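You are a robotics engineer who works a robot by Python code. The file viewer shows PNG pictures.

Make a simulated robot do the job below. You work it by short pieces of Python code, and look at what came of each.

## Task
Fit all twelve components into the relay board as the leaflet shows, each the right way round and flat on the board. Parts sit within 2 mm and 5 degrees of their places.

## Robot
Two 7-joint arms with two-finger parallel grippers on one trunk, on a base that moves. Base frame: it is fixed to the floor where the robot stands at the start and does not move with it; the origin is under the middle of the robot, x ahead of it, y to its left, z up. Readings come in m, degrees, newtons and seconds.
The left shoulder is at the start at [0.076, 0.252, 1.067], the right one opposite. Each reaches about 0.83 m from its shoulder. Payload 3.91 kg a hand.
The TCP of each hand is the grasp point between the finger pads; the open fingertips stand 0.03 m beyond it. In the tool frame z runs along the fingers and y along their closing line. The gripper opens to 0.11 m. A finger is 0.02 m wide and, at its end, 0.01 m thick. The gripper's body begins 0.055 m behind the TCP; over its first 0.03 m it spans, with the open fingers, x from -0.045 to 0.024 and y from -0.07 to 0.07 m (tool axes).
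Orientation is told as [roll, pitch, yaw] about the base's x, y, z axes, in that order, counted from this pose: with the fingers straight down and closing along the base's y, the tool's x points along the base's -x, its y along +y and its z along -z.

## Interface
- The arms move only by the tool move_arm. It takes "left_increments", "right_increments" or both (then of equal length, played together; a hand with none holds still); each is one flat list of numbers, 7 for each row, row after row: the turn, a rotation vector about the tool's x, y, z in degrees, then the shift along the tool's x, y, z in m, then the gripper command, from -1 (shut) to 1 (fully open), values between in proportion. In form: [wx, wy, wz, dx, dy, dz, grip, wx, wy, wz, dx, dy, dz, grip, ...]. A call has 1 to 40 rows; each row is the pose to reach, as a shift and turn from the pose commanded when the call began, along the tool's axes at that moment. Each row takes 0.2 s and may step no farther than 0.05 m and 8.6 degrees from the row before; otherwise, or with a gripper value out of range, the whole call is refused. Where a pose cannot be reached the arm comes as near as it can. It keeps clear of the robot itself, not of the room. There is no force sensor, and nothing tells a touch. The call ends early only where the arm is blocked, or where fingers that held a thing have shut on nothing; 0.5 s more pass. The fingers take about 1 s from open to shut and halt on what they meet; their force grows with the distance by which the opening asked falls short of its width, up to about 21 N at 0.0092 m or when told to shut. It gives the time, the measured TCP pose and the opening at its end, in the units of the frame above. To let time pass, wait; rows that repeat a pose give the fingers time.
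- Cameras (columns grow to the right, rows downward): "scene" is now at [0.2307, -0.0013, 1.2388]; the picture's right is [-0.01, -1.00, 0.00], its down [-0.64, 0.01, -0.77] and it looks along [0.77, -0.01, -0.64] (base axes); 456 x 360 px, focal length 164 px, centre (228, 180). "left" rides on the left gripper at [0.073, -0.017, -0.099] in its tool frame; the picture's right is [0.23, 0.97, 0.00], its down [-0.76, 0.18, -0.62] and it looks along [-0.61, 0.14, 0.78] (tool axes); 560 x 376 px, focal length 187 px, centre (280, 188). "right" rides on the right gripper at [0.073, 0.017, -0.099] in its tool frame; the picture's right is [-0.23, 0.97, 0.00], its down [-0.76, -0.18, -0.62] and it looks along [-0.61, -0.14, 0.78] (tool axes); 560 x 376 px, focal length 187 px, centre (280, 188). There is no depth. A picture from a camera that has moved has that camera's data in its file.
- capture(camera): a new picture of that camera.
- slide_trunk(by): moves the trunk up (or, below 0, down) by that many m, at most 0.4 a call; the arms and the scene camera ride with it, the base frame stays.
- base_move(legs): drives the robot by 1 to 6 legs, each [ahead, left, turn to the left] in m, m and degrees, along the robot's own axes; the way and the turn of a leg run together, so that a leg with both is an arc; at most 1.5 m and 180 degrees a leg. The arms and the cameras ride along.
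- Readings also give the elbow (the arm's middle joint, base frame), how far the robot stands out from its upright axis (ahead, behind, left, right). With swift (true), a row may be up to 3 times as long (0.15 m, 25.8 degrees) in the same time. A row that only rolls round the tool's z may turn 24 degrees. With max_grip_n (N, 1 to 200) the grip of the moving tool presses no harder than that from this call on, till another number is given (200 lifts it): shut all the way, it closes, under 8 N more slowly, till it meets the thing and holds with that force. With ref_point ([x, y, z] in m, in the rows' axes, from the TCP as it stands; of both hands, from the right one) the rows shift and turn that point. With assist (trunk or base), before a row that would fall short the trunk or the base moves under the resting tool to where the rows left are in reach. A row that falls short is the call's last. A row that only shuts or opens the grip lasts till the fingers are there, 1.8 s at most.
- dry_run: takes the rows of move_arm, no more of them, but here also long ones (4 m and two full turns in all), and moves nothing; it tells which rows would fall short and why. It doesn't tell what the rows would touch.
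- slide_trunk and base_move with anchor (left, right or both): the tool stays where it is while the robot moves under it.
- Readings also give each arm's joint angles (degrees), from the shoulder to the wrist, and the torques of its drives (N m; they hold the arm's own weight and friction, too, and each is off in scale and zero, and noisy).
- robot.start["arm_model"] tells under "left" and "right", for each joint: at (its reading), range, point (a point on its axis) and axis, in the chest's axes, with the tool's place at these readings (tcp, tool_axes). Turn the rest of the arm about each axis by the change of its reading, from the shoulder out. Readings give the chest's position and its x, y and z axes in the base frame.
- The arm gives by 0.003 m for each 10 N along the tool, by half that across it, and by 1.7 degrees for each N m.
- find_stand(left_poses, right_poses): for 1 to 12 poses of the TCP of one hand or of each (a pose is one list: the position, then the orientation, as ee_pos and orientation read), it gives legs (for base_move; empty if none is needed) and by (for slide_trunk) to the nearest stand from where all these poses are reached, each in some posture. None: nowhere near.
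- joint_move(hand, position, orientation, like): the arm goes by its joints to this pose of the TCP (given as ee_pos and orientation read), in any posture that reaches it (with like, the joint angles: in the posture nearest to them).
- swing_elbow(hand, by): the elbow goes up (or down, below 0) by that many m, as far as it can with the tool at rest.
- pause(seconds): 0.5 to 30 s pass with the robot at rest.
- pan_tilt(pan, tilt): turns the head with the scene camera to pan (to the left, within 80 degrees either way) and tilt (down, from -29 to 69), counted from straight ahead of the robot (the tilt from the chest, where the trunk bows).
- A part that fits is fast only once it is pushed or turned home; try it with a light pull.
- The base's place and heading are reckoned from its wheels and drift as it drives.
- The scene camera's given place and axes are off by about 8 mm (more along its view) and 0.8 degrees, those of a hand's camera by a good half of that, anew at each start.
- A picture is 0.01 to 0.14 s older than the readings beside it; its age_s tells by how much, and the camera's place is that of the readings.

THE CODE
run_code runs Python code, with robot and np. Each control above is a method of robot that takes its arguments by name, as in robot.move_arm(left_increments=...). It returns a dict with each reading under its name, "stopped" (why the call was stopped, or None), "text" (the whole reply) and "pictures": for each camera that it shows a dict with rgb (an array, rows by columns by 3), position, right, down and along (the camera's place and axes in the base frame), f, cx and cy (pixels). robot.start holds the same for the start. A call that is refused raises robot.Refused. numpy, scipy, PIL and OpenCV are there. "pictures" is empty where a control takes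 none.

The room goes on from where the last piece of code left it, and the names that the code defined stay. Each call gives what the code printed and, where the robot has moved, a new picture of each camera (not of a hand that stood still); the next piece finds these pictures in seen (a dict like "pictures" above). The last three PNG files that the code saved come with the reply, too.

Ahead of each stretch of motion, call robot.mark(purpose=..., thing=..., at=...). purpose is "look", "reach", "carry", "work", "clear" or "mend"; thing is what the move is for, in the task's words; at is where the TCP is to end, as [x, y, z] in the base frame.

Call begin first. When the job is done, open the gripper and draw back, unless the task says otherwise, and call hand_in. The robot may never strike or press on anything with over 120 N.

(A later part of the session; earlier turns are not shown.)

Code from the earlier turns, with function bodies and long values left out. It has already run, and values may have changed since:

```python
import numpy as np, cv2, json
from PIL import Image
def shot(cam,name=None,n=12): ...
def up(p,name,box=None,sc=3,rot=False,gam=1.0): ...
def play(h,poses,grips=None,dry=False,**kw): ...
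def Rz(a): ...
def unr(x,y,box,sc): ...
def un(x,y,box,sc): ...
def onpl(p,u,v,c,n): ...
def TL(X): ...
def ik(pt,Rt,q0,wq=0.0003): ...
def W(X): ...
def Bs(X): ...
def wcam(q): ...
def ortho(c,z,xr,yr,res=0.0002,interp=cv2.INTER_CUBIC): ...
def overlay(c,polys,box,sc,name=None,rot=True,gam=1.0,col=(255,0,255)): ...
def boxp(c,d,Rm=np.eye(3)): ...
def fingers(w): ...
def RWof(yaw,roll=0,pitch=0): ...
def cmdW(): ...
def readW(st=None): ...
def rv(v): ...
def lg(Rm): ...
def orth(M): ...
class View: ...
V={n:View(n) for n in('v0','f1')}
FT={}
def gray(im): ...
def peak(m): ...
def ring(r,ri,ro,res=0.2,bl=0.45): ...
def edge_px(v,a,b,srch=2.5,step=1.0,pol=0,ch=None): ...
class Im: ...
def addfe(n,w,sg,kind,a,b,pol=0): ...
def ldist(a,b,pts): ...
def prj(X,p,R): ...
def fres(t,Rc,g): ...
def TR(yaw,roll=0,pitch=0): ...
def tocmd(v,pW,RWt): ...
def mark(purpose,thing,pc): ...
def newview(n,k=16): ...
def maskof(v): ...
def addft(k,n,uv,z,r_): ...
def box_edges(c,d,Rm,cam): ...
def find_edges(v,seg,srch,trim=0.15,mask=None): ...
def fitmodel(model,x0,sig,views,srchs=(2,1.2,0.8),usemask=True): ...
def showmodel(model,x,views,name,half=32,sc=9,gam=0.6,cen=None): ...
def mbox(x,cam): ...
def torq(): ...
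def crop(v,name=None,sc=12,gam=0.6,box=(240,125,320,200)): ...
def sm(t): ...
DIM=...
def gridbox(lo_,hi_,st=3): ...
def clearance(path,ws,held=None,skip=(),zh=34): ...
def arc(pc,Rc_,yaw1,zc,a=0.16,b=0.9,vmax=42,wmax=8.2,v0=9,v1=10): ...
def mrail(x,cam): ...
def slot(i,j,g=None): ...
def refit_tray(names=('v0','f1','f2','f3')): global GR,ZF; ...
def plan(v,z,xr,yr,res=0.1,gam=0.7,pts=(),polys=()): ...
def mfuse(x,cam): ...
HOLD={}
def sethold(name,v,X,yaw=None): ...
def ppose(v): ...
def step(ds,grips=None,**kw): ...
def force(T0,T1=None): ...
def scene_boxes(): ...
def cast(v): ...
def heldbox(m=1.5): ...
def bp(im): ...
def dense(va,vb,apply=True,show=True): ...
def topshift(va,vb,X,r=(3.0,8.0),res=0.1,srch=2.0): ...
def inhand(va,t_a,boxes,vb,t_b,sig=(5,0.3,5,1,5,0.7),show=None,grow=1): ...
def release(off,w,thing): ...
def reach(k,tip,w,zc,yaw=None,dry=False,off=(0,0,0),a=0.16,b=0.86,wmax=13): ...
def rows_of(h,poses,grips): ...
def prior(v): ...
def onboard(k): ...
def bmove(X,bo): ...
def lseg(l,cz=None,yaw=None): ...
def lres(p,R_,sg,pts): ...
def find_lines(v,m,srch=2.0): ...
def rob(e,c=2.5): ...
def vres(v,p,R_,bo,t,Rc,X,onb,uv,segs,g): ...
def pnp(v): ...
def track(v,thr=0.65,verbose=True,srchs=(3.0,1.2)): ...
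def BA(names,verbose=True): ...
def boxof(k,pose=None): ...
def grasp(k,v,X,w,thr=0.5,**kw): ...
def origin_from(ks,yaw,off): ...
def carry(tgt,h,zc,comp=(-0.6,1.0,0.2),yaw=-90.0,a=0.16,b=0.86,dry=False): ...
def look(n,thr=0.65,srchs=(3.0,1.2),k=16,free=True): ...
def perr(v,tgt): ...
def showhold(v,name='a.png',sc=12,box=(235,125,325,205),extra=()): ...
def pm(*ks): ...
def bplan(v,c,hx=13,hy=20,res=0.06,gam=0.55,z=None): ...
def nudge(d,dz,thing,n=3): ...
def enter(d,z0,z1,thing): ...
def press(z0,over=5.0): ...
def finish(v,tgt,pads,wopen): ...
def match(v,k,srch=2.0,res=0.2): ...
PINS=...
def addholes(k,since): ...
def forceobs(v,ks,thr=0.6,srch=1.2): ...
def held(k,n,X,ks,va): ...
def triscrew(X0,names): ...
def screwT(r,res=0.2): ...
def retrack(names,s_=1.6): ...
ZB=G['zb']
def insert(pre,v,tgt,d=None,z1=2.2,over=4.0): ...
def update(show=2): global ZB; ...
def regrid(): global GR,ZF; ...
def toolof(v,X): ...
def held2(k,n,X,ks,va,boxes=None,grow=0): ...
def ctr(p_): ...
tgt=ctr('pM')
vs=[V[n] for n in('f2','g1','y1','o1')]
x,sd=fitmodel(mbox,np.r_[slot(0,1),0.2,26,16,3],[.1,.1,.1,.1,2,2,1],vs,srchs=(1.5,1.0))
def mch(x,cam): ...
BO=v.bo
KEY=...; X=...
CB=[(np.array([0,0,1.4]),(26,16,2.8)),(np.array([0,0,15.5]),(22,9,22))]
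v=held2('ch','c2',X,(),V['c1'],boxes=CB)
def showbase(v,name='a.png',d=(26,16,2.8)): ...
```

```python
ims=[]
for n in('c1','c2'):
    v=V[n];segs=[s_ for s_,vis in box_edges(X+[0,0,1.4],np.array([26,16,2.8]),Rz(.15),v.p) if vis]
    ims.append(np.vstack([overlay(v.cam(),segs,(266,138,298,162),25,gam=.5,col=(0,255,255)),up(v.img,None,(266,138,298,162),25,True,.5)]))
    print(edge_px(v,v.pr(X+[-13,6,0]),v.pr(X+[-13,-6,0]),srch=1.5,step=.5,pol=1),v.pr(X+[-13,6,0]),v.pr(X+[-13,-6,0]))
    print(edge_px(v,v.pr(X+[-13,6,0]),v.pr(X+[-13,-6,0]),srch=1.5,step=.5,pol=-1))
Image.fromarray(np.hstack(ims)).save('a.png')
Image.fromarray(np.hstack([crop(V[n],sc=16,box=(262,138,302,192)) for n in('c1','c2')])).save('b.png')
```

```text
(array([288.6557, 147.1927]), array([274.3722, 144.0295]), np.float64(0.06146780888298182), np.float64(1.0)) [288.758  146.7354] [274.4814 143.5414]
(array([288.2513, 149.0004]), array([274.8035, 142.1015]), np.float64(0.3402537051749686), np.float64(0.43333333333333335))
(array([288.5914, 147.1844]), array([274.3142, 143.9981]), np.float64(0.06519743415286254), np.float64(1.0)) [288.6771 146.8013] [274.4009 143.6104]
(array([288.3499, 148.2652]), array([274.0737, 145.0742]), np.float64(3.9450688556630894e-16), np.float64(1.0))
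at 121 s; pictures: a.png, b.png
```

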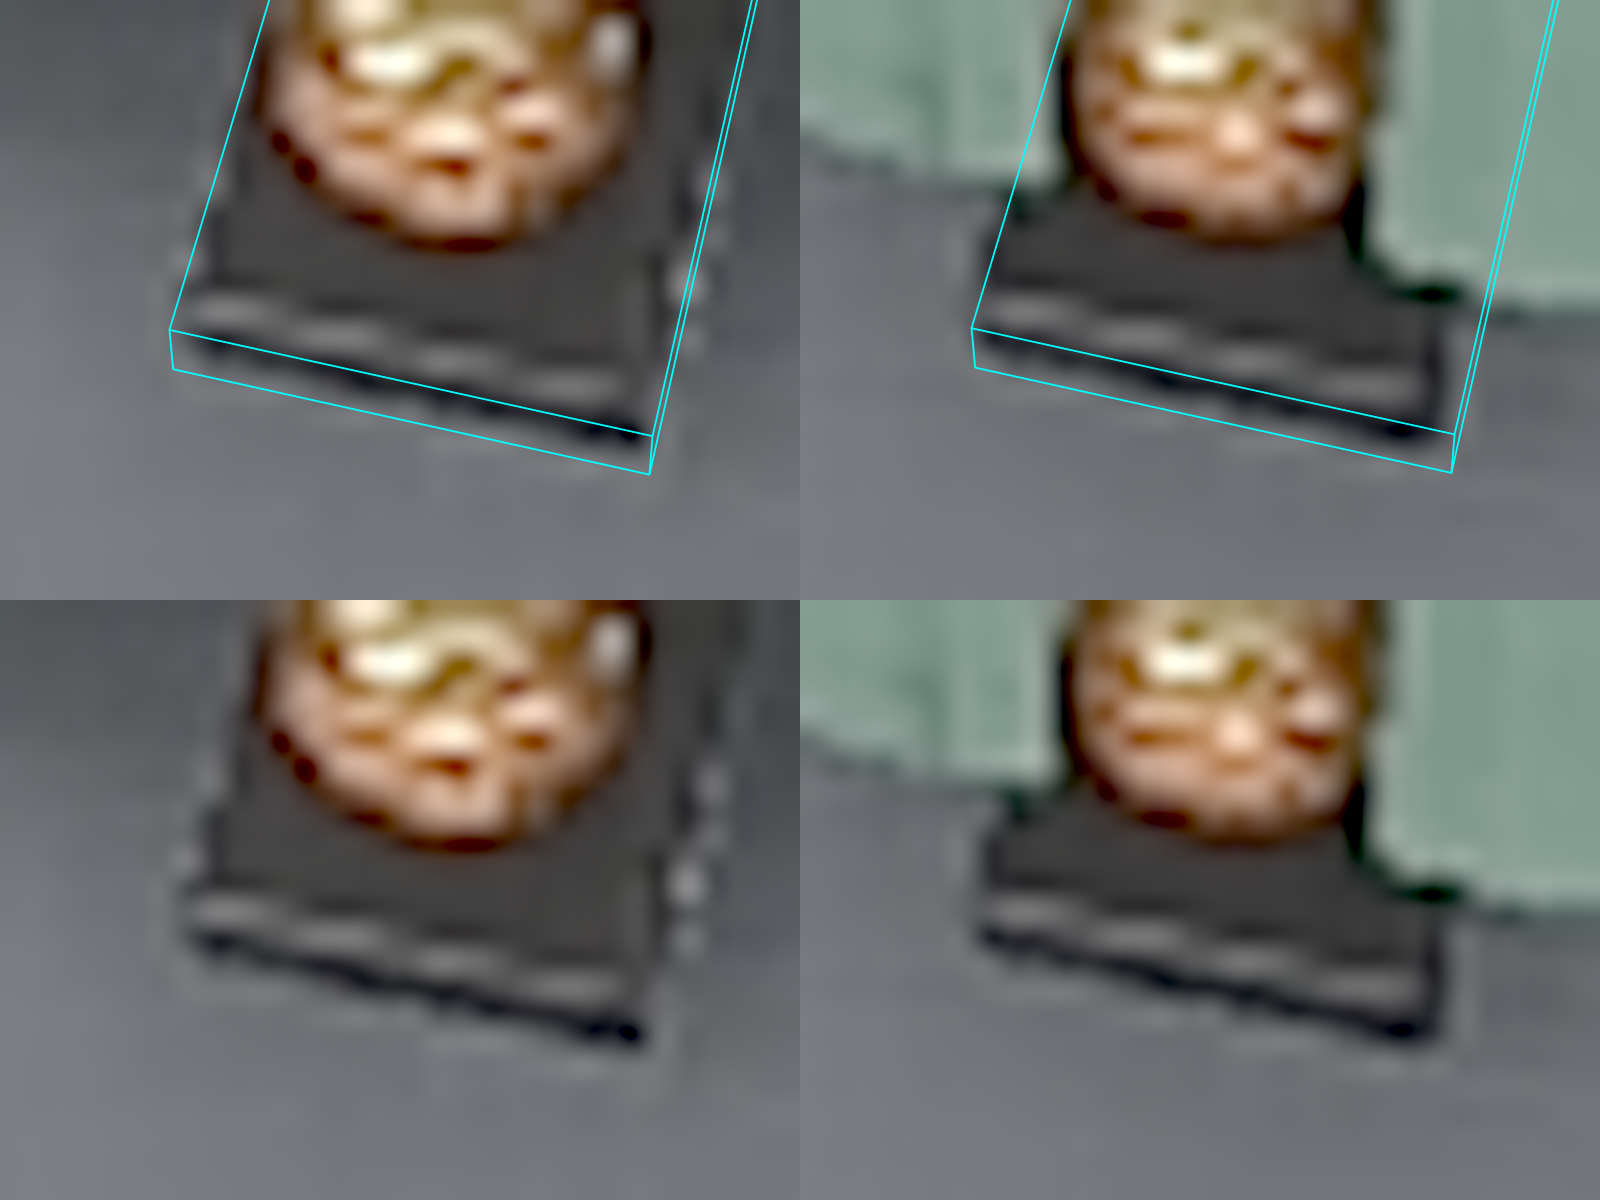

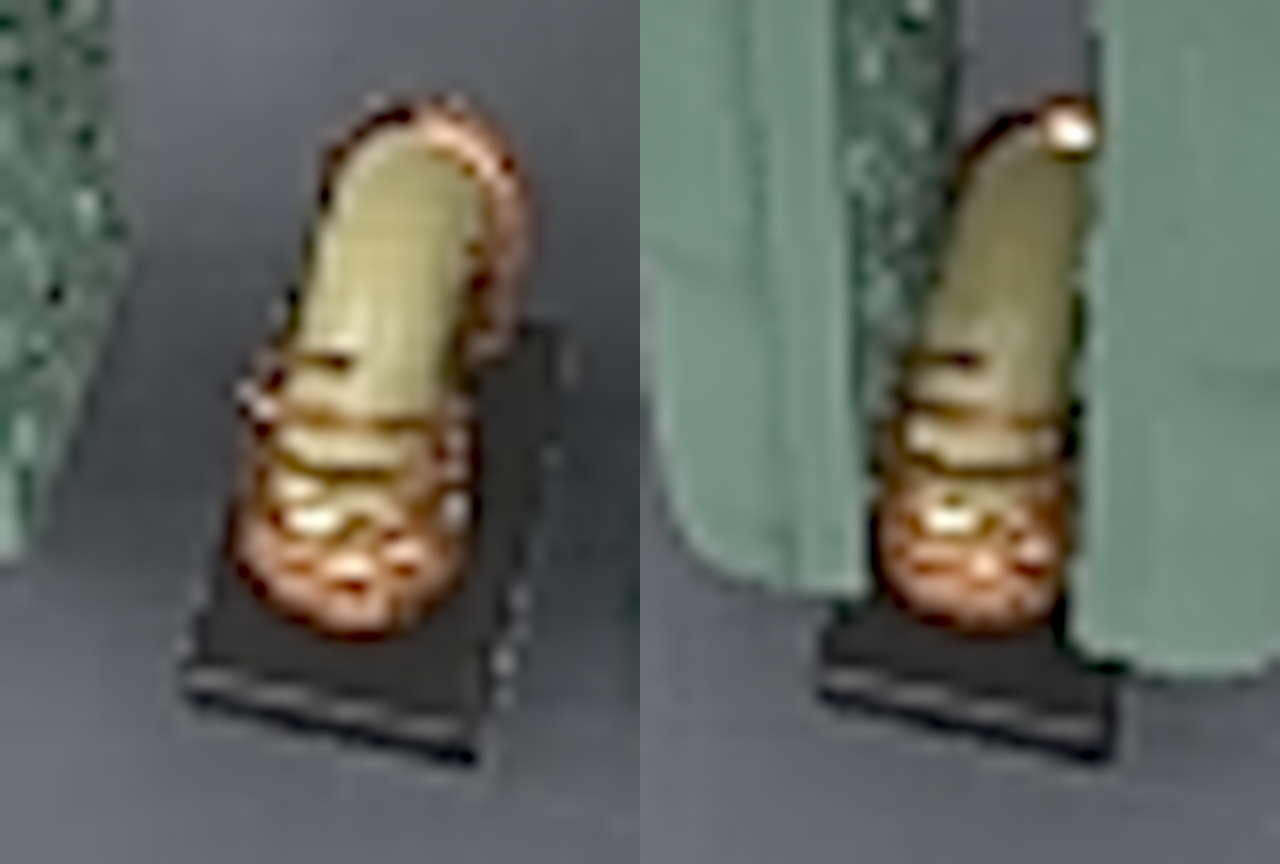

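```python
HOLD['t'][:]=[-0.5,0.05,38.34];PINS['ch']=[(-9,5),(-9,-5),(9,5),(9,-5)]
tgt=pm('pL1','pL2','pL3','pL4');print([(FT['pL%d'%i]['X']-tgt)[:2].round(2) for i in range(1,5)])
if carry(bmove(tgt,BO),6.6,966,comp=(-1.5,0.7,0.6),yaw=-89.7):
    T0=torq();v=look('c3');perr(v,tgt);showbase(v)
```

```text
[array([4.95, 9.04]), array([-4.99,  9.  ]), array([ 4.99, -9.01]), array([-4.95, -9.03])]
18 rows; clearance {} every row is in reach
t 124.7 cmd [ 0.7672 -0.1342  0.9227] [  0.     0.   -72.05] read [0.7656, -0.1339, 0.9217] [-0.3, -0.1, -72.0] w 0.0089
[14.35 -0.54  8.17 -0.39 -0.02  0.02 -0.09] [126.0, 33.6, -88.0, 89.5, 93.6, -94.2, -33.5]
c3 7 feat ['sL'] med px 0.02 {} TCP [ 690.22 -358.54  922.03] [ -0.32  -0.13 -89.61] -read [ 0.13 -0.54  0.42] -cmd [-1.09  0.16 -0.72] board [-0.36 -0.08  0.05]
c3 part - place [ 0.21 -0.26  5.28] tilt [-0.32 -0.13] yaw err 0.18
at 125 s; pictures: scene, left, a.png
```

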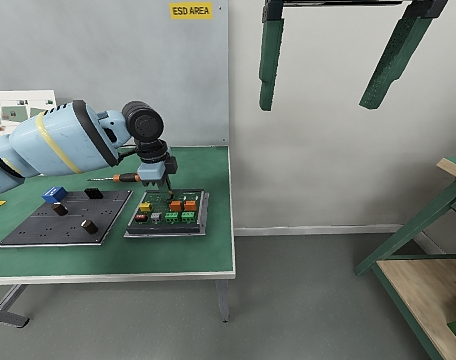

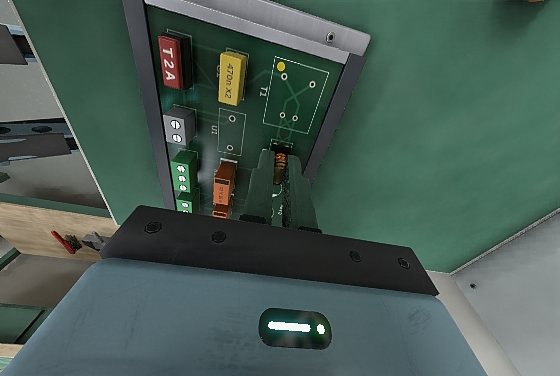

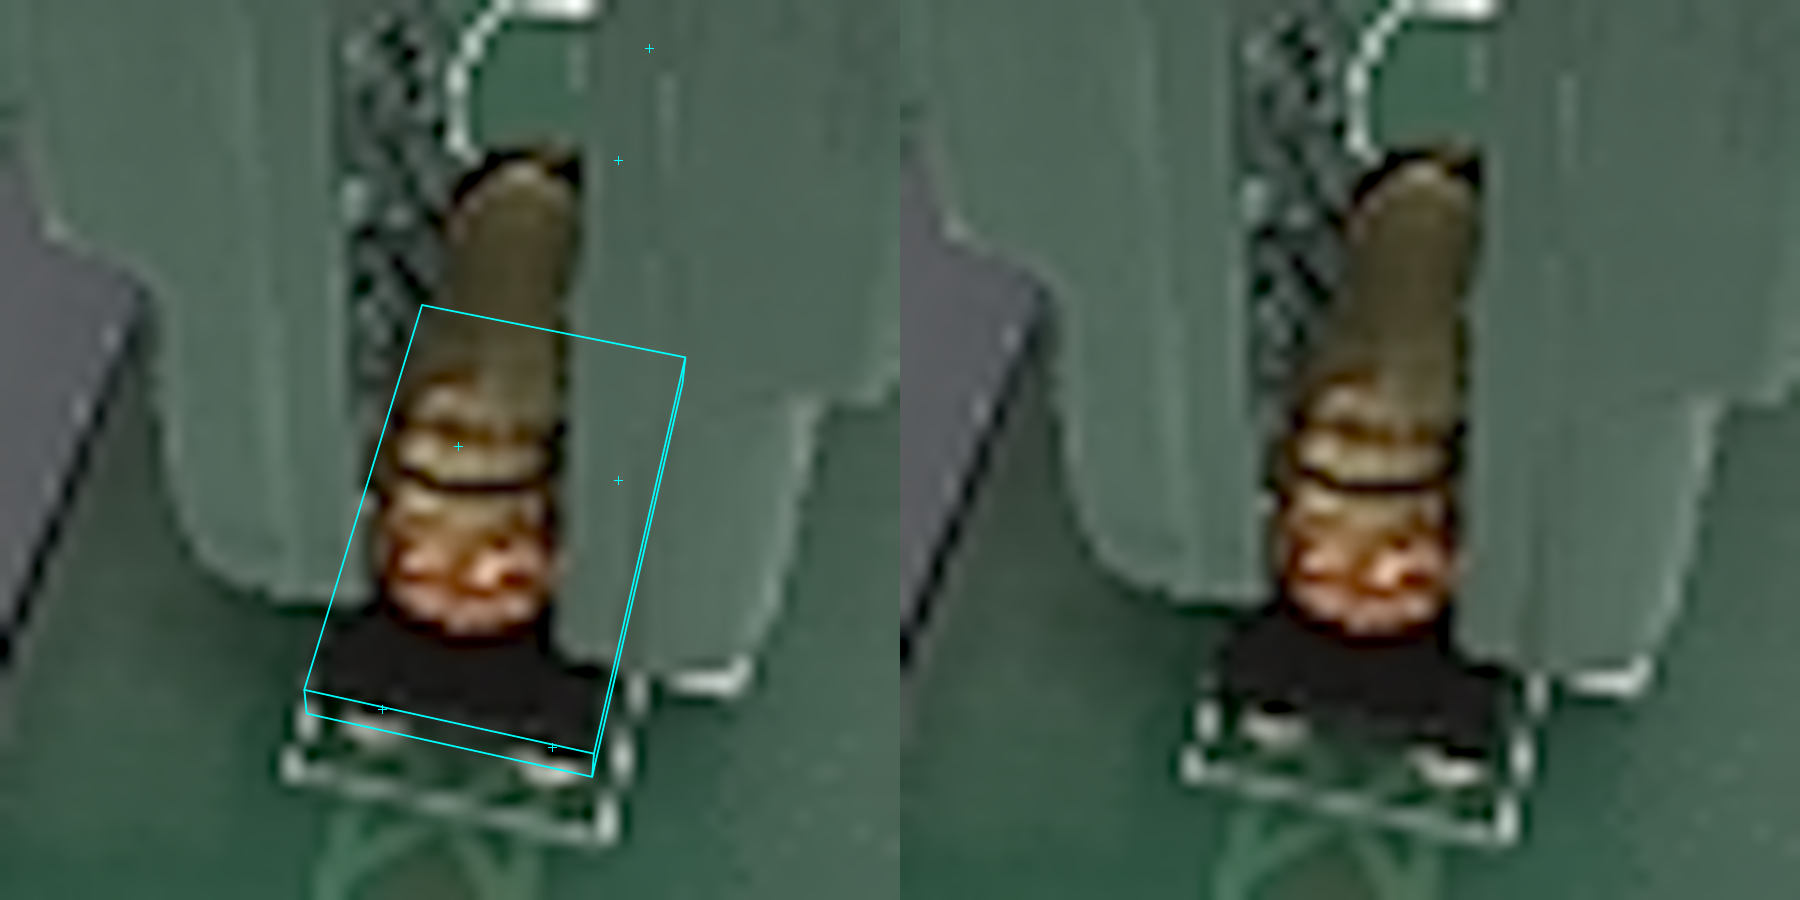

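```python
v=insert('c',V['c3'],tgt,d=[0,0]);showbase(v)
```

```text
c3 part - place [ 0.21 -0.26  5.28] tilt [-0.32 -0.13] yaw err 0.18
t 125.6 cmd [ 0.7672 -0.1342  0.9197] [  0.     0.   -72.05] read [0.7664, -0.134, 0.9199] [-0.2, -0.1, -71.9] w 0.0089
torque [13.74 -1.45  8.06 -0.95  0.13 -0.21 -0.16]
c_in 8 feat ['sL'] med px 0.04 {} TCP [ 689.83 -358.41  919.5 ] [ -0.22  -0.17 -89.54] -read [-0.42  0.43 -0.37] -cmd [-1.48  0.3  -0.17] board [-0.29 -0.19  0.01]
c_in part - place [-0.19 -0.03  2.75] tilt [-0.22 -0.17] yaw err 0.28
force [ 1.3 -1.4 -1.5]
t 126.4 cmd [ 0.7672 -0.1342  0.9134] [  0.     0.   -72.05] read [0.7658, -0.1355, 0.9171] [-0.2, -0.1, -71.9] w 0.0089
torque [11.68 -1.6   6.34 -0.34 -0.06  0.1  -0.06]
c_home 7 feat ['sL'] med px 0.06 {} TCP [ 689.79 -358.46  916.71] [ -0.13  -0.16 -89.51] -read [ 0.22  0.16 -0.01] -cmd [-1.52  0.24  3.3 ] board [-0.27 -0.14  0.02]
c_home part - place [-0.19 -0.12 -0.03] tilt [-0.13 -0.16] yaw err 0.3
force [ 0.9 -1.8 -6. ]
at 126 s; pictures: scene, left, a.png
```

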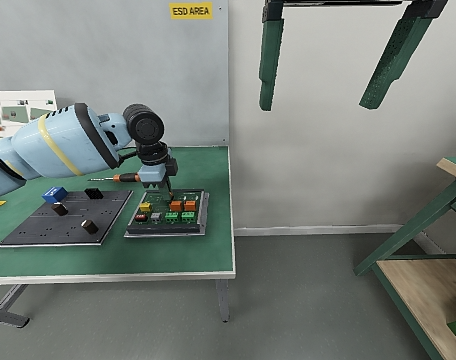

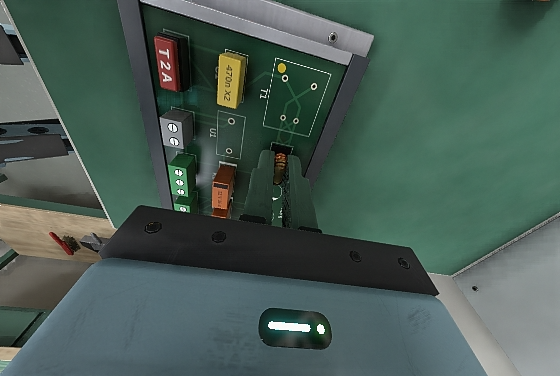

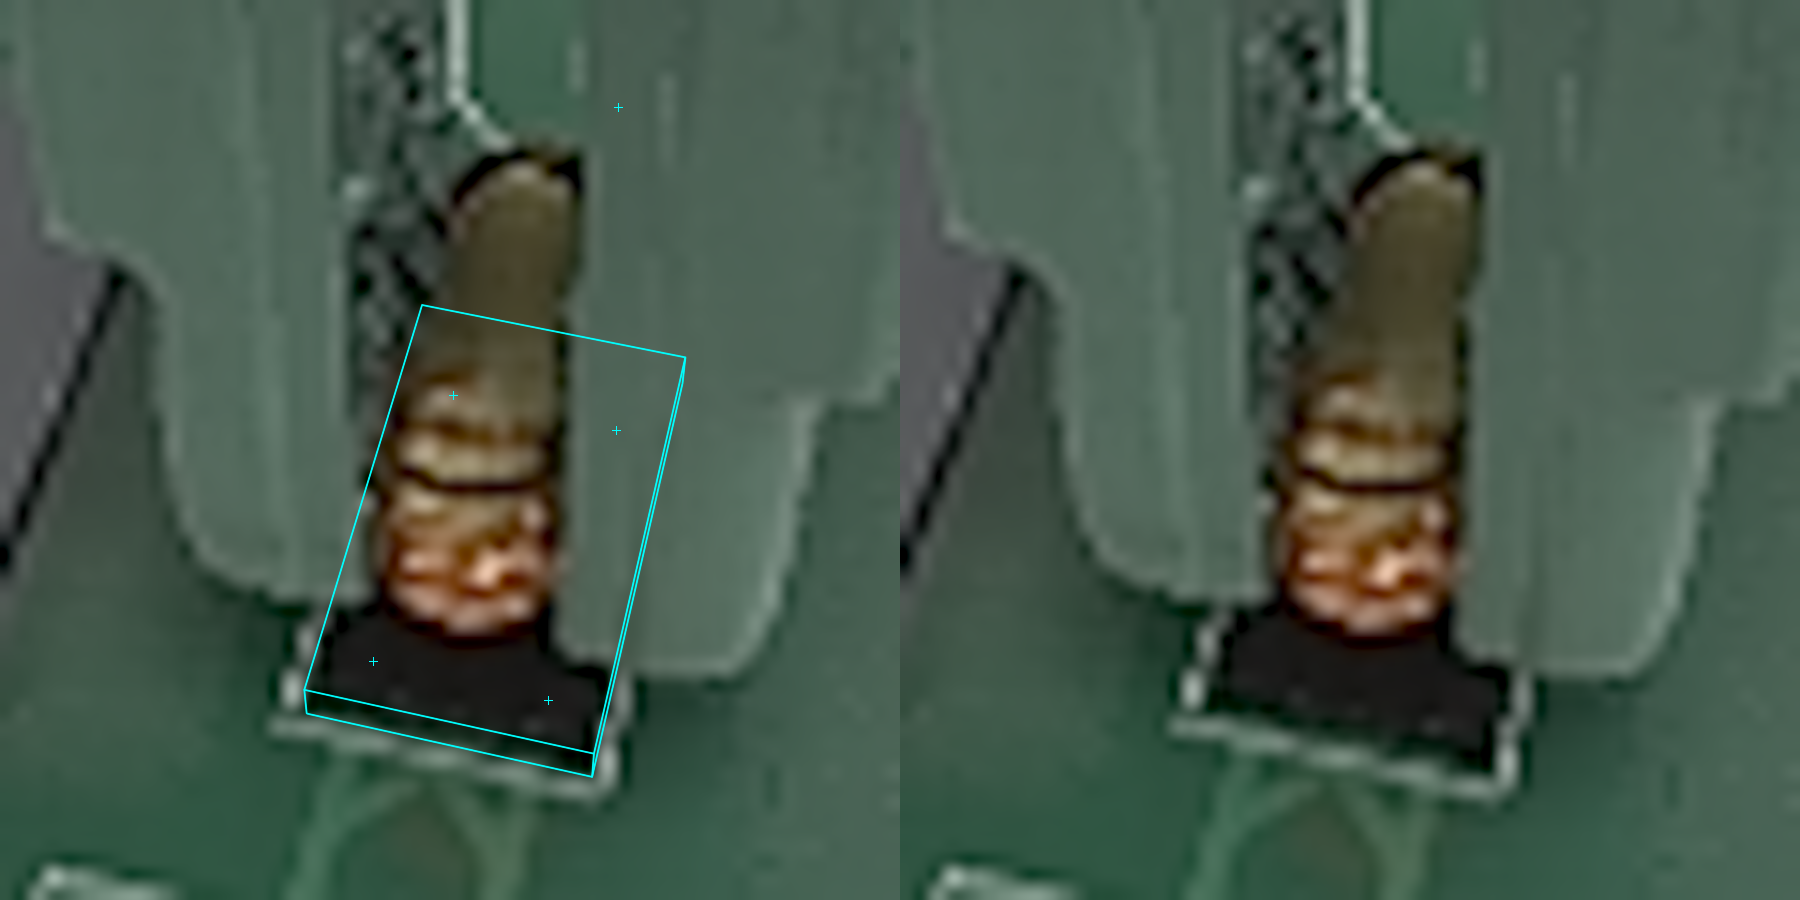

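```python
DIM['bl']=(41,34.3,31)
finish(V['c_home'],tgt,('pL1','pL2','pL3','pL4'),18);v=look('c6');BO=v.bo;addholes('ch',124)
DIM['ch']=(26,12,28.5)
if reach('bl',15,52,964,yaw=0.3,off=(-0.4,-0.3,0),wmax=8.2):
    v=look('t1');shot('scene','s_t1');overlay(v.cam(),[[FT[k]['X']] for k in v.obs],(60,0,520,230),3,'a.png')
    KEY+=['c3','t1'];update();regrid();X=slot(2,0);print(V['t1'].tcp()[0]-X)
DIM['ch']=(26,16,28.5)
tT=pm('pT1','pT2','pT3','pT4');tU=pm('pU1','pU2');print([(FT['pT%d'%i]['X']-tT)[:2].round(2) for i in range(1,5)],FT['pU1']['X']-tU)
Image.fromarray(np.hstack([np.mean([bplan(V[n],t_,hx=21,hy=25,res=.06,gam=1) for n in('a3','a4','a5','a6','o3','o6')],0).astype(np.uint8) for t_ in(tT,tU)])).save('b.png')
```

```text
t 127.1 cmd [ 0.7672 -0.1342  0.9167] [  0.     0.   -72.05] read [0.7657, -0.1356, 0.9171] [-0.2, 0.0, -71.9] w 0.018
torque [14.01 -0.24  8.32 -0.88  0.03 -0.01 -0.14]
c6 8 feat ['sL'] med px 0.03 {} TCP [ 689.63 -358.56  916.7 ] [ -0.13  -0.08 -89.53] -read [0.21 0.11 0.03] -cmd [-1.68  0.14 -0.01] board [-0.27 -0.16  0.05]
17 rows; clearance {'ch': 1.8, 'oa': 15.3, 'bl': 8.5} every row is in reach
t 130.8 cmd [0.6822 0.2194 0.906 ] [ 0.    0.   17.95] read [0.6818, 0.2191, 0.9067] [0.1, 0.0, 17.9] w 0.0522
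[124.9, 57.0, -89.2, 58.7, 89.5, -93.7, 2.0]
t1 16 feat ['tB', 'tL'] med px 0.21 {} TCP [715.89   3.7  906.71] [0.14 0.12 0.35] -read [-0.15  0.66 -0.05] -cmd [-0.73 -0.39  0.7 ] board [0. 0. 0.]
HE t [  78.91  -17.07 -102.08] [0.14 0.1  0.27] rot [ 0.032 -0.436 -0.322]
{'hw': 9.87, 'dl': 0.53, 'tap': -0.49, 'zb': 878.46, 't': 0.16, 'b': 0.14, 'T': 0.19} {'tF': [562.4, 861.0], 'tB': [748.2, 861.0], 'tL': [35.1, 861.0], 'tR': [-212.7, 861.0], 'rB': [728.2, 880.0], 'rF': [584.3, 880.2], 'sL': [-283.1, 880.7]}
c3 7 px 0.1 lines 0.1 tcp-read [ 0.08 -0.49  0.42] [-0.05 -0.   -0.04] tcp-cmd [-1.15  0.21 -0.71] board [-0.37 -0.09  0.05]
t1 16 px 0.1 lines 0.2 tcp-read [-0.15  0.58 -0.07] [0.01 0.01 0.03] tcp-cmd [-0.73 -0.47  0.68] board [0. 0. 0.]
grid [655.2578 -88.8098  61.9814   0.1324] 861.0065807186412 rms 0.08 max 0.22
[-1.1319 -0.6928 45.68  ]
[array([10.  , 12.54]), array([-10.06,  12.47]), array([  5.02, -12.49]), array([ -4.97, -12.52])] [-0.028  12.7215 -0.0005]
at 131 s; pictures: scene, left, a.png, b.png
```

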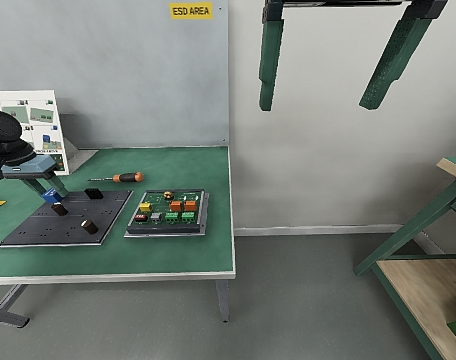

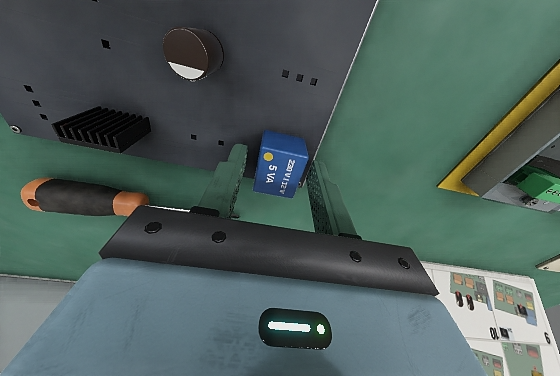

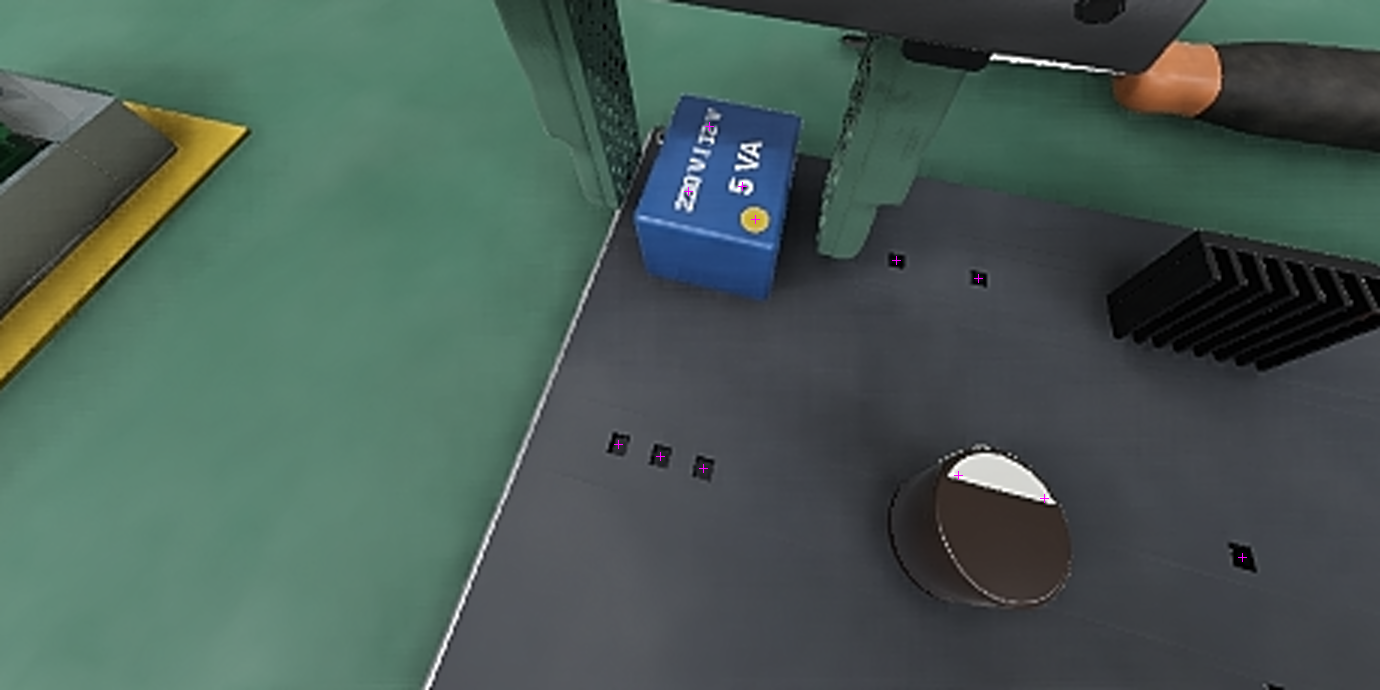

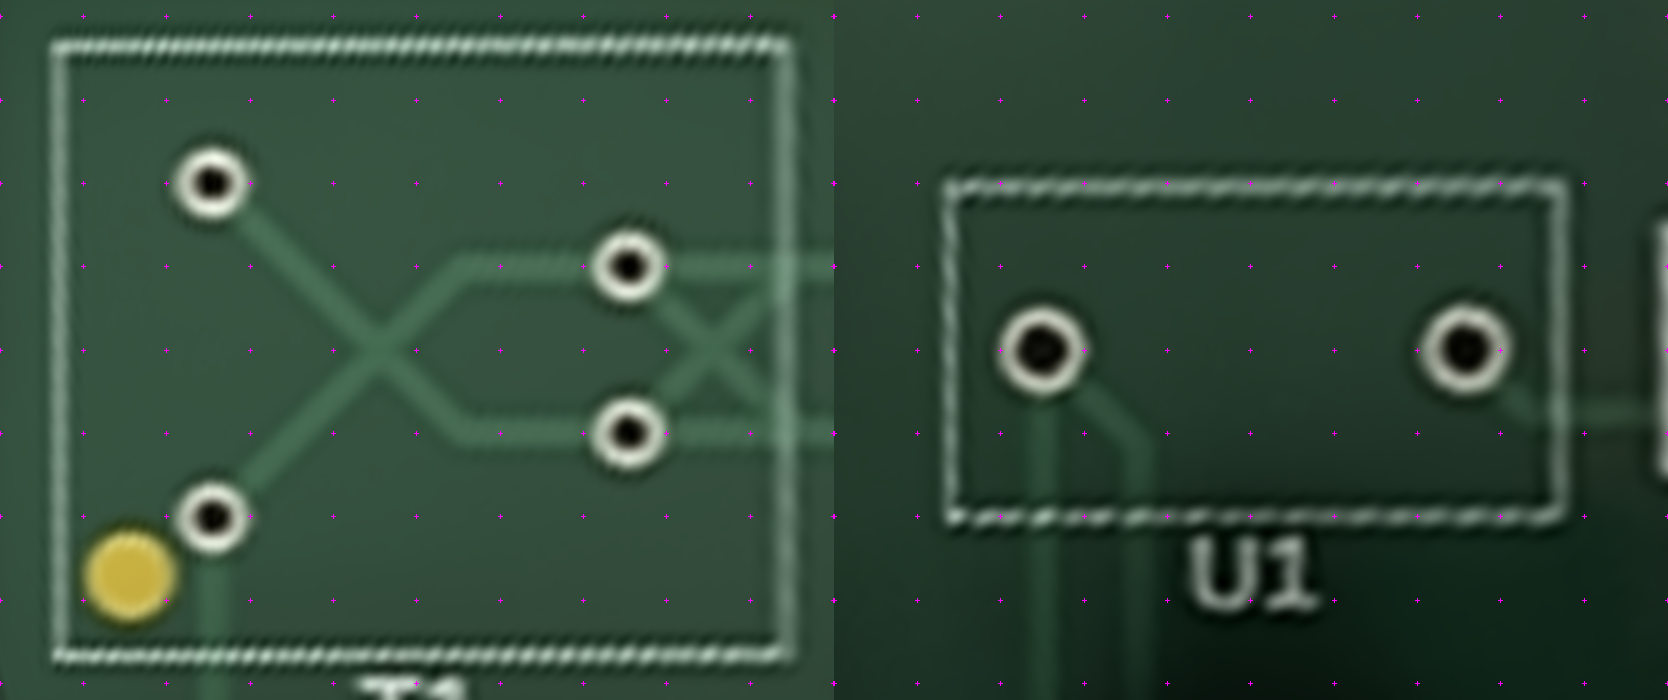

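```python
PINS['bl']=[(-12.5,10),(-12.5,-10),(12.5,5),(12.5,-5)]
for k in('bdot','bl5','bl2','bl3'): FT[k].update(ref='t1',uv=V['t1'].obs[k])
grasp('bl',V['t1'],X-[0.6,0.15,0],44,thr=0.5)
v=held('bl','t2',X,('bdot','bl5','bl2','bl3'),V['t1']);showhold(v)
```

```text
offset [0.53 0.54 0.  ]
t 132.1 cmd [0.6826 0.2201 0.906 ] [ 0.    0.   17.95] read [0.6825, 0.2201, 0.9059] [0.1, 0.0, 17.9] w 0.0343
torque [12.82 -1.48  6.66 -0.35  0.04 -0.08 -0.12]
t2 12 feat ['tL'] med px 0.14 {} TCP [716.79   4.72 906.86] [0.07 0.07 0.36] -read [-1.05 -0.05  0.44] -cmd [-0.36  0.09  0.85] board [0. 0. 0.]
  dense t1 t2 27913 rms 0.029 TCP-cmd [-0.26  0.07  0.98]
[(0.99, array([-0.0696,  0.5024,  0.    ])), (0.97, array([-0.0866,  0.5157,  0.    ])), (0.96, array([-0.1338,  0.4976,  0.    ])), (0.94, array([-0.0605,  0.5587,  0.    ]))]
hold {'name': 'bl', 't': array([-0.1217,  0.0314, 45.9823]), 'dyaw': 0.0}
at 132 s; pictures: scene, left, a.png
```

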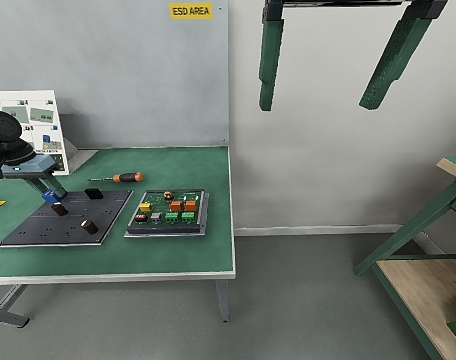

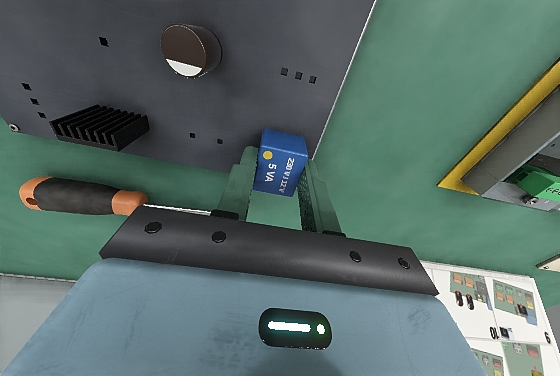

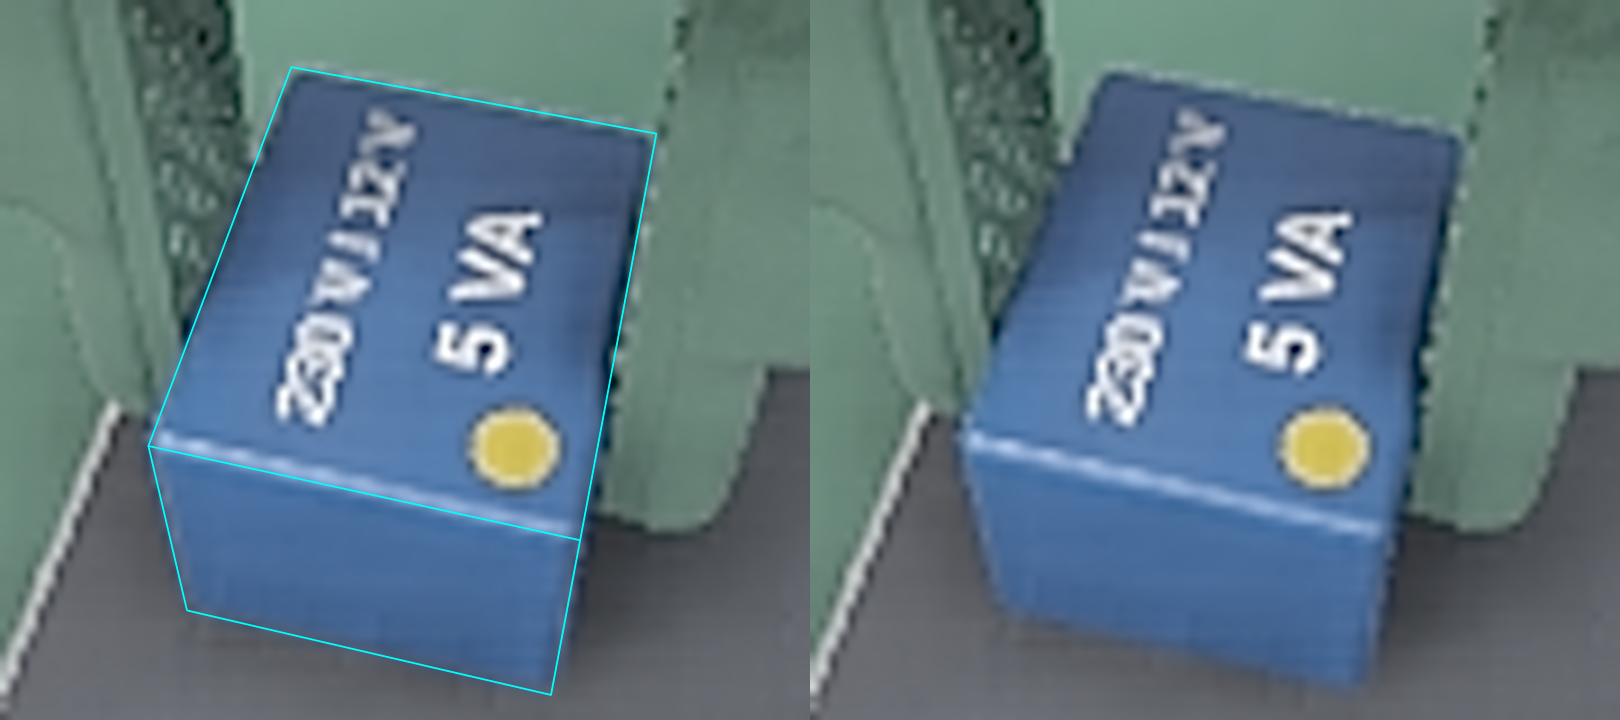

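```python
def addb(k,n,xy,r_):
    v=V[n];X=np.array([xy[0],xy[1],ZB]);FT[k]=dict(X=X,r=r_,ref=n,uv=v.pr(bmove(X,v.bo)))
addb('b_Tfl','a3',tT[:2]+[-18.3,21.8],2.6);addb('b_Tbl','a3',tT[:2]+[18.3,21.8],2.6)
tgt=tT
if carry(bmove(tgt,BO),7.5,976,comp=(-1.1,0.3,-0.5),yaw=-89.85):
    T0=torq();v=look('t3');perr(v,tgt);showhold(v,box=(225,110,345,215),sc=10)
    Image.fromarray(np.hstack([bplan(V[n],[658,-320],hx=65,hy=42,res=.11) for n in('a3','t3')])).save('b.png')
```

```text
18 rows; clearance {'ch': 13.3, 'ye': 10.6} every row is in reach
t 136.1 cmd [ 0.7527 -0.0898  0.9324] [  0.    0.  -72.2] read [0.7536, -0.0895, 0.9319] [-0.2, 0.1, -72.3] w 0.0343
[14.4  -0.57  8.78 -0.48 -0.01  0.02 -0.08] [125.9, 39.6, -87.0, 90.7, 93.3, -95.6, -38.4]
t3 5 feat ['rB', 'sL'] med px 0.09 {} TCP [ 690.61 -311.32  932.45] [ -0.15   0.01 -89.85] -read [-0.5  -0.34 -0.21] -cmd [-0.2   0.68  0.01] board [-0.26 -0.26 -0.  ]
t3 part - place [0.71 0.51 8.01] tilt [-0.15  0.01] yaw err -0.01
at 136 s; pictures: scene, left, a.png, b.png
```

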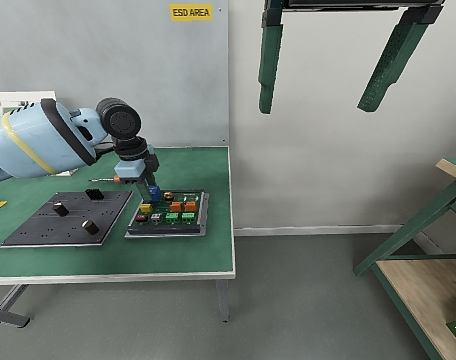

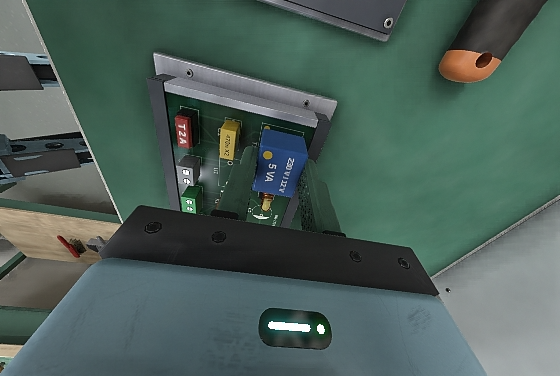

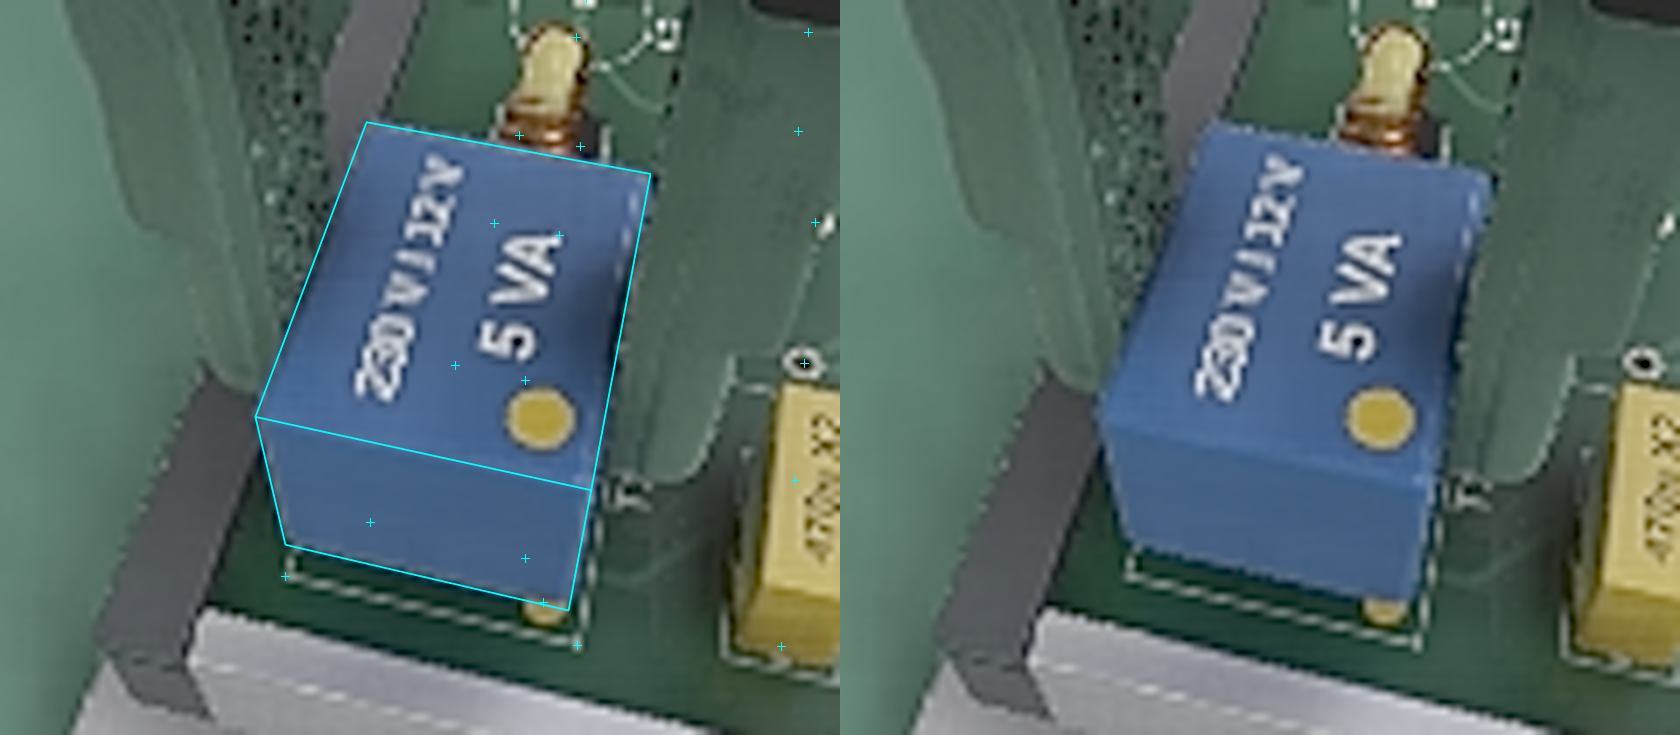

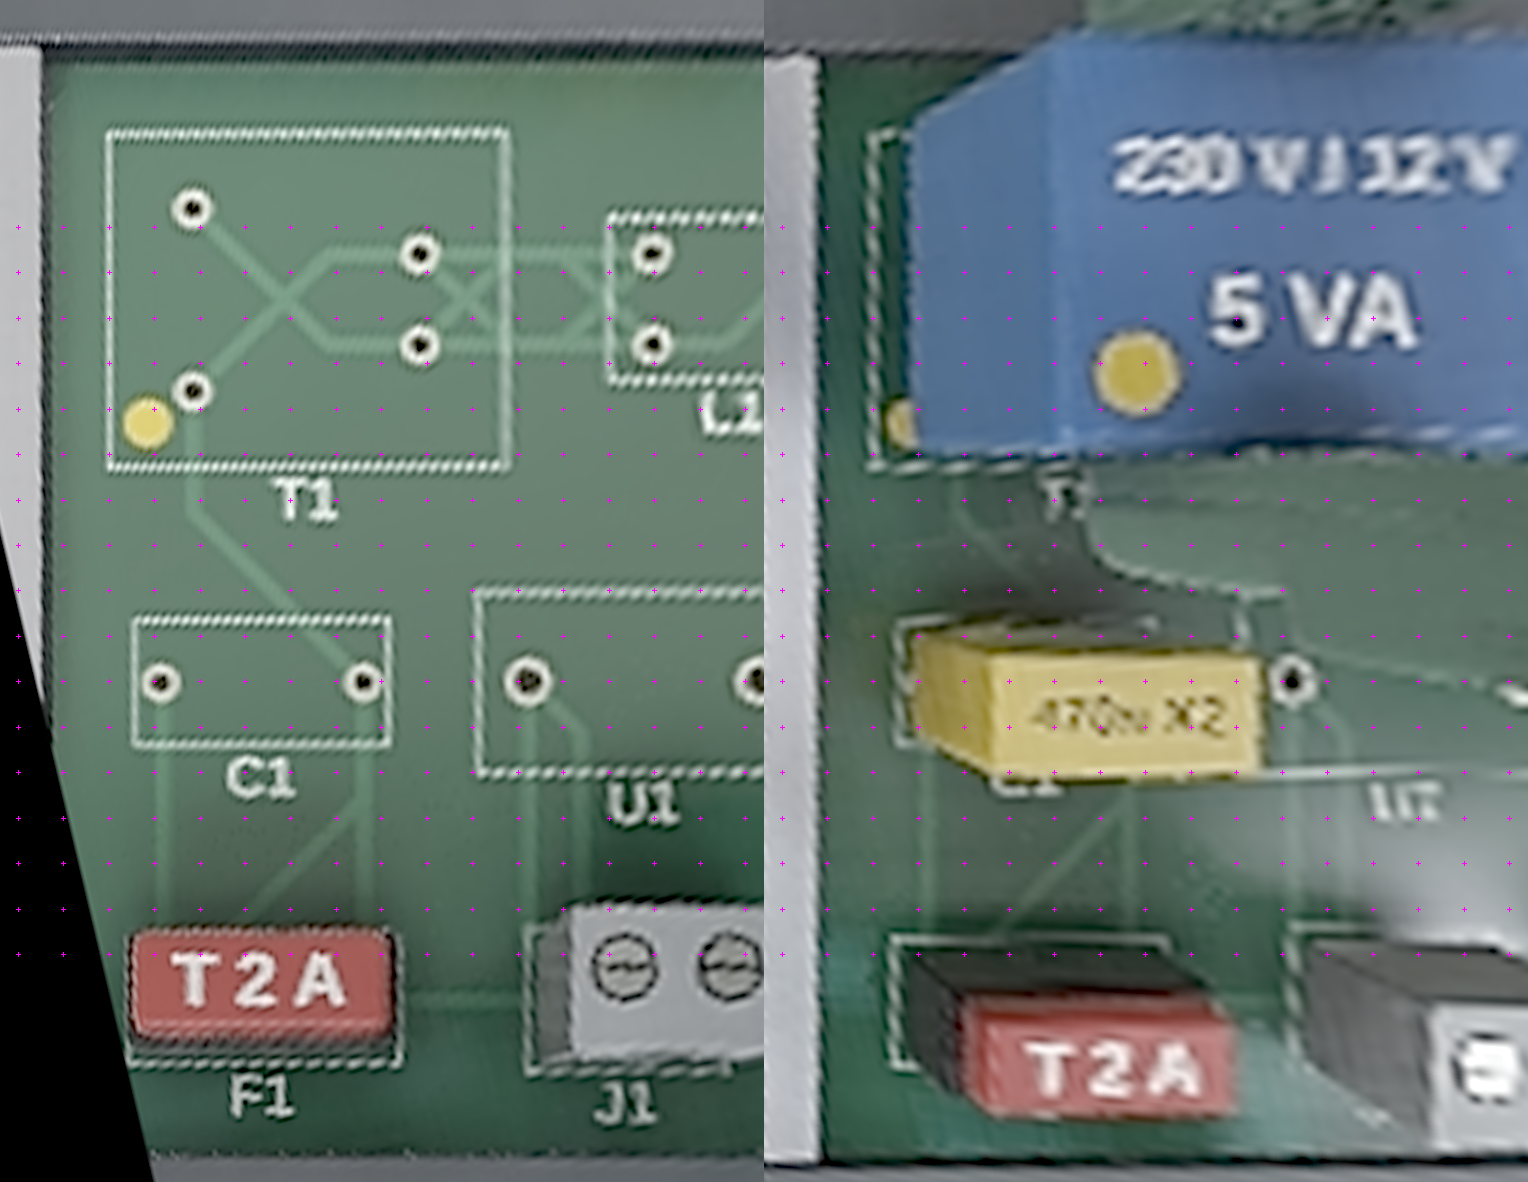

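```python
v=insert('t',V['t3'],tgt,d=[-0.42,-0.3])
```

```text
t3 part - place [0.71 0.51 8.01] tilt [-0.15  0.01] yaw err -0.01
t 137.2 cmd [ 0.7524 -0.0902  0.9266] [  0.    0.  -72.2] read [0.753, -0.0889, 0.9277] [-0.2, 0.1, -72.3] w 0.0343
torque [14.16 -0.43  8.69 -0.49 -0.03  0.02 -0.12]
t_in 4 feat ['rB', 'sL'] med px 0.06 {} TCP [ 690.25 -311.53  927.51] [ -0.18  -0.01 -89.86] -read [ 0.08 -0.56 -0.5 ] -cmd [-0.15  0.77  0.88] board [-0.1  -0.24  0.01]
t_in part - place [0.18 0.26 3.07] tilt [-0.18 -0.01] yaw err -0.03
force [-0.   0.2 -0.4]
at 137 s; pictures: scene, left, a.png
```

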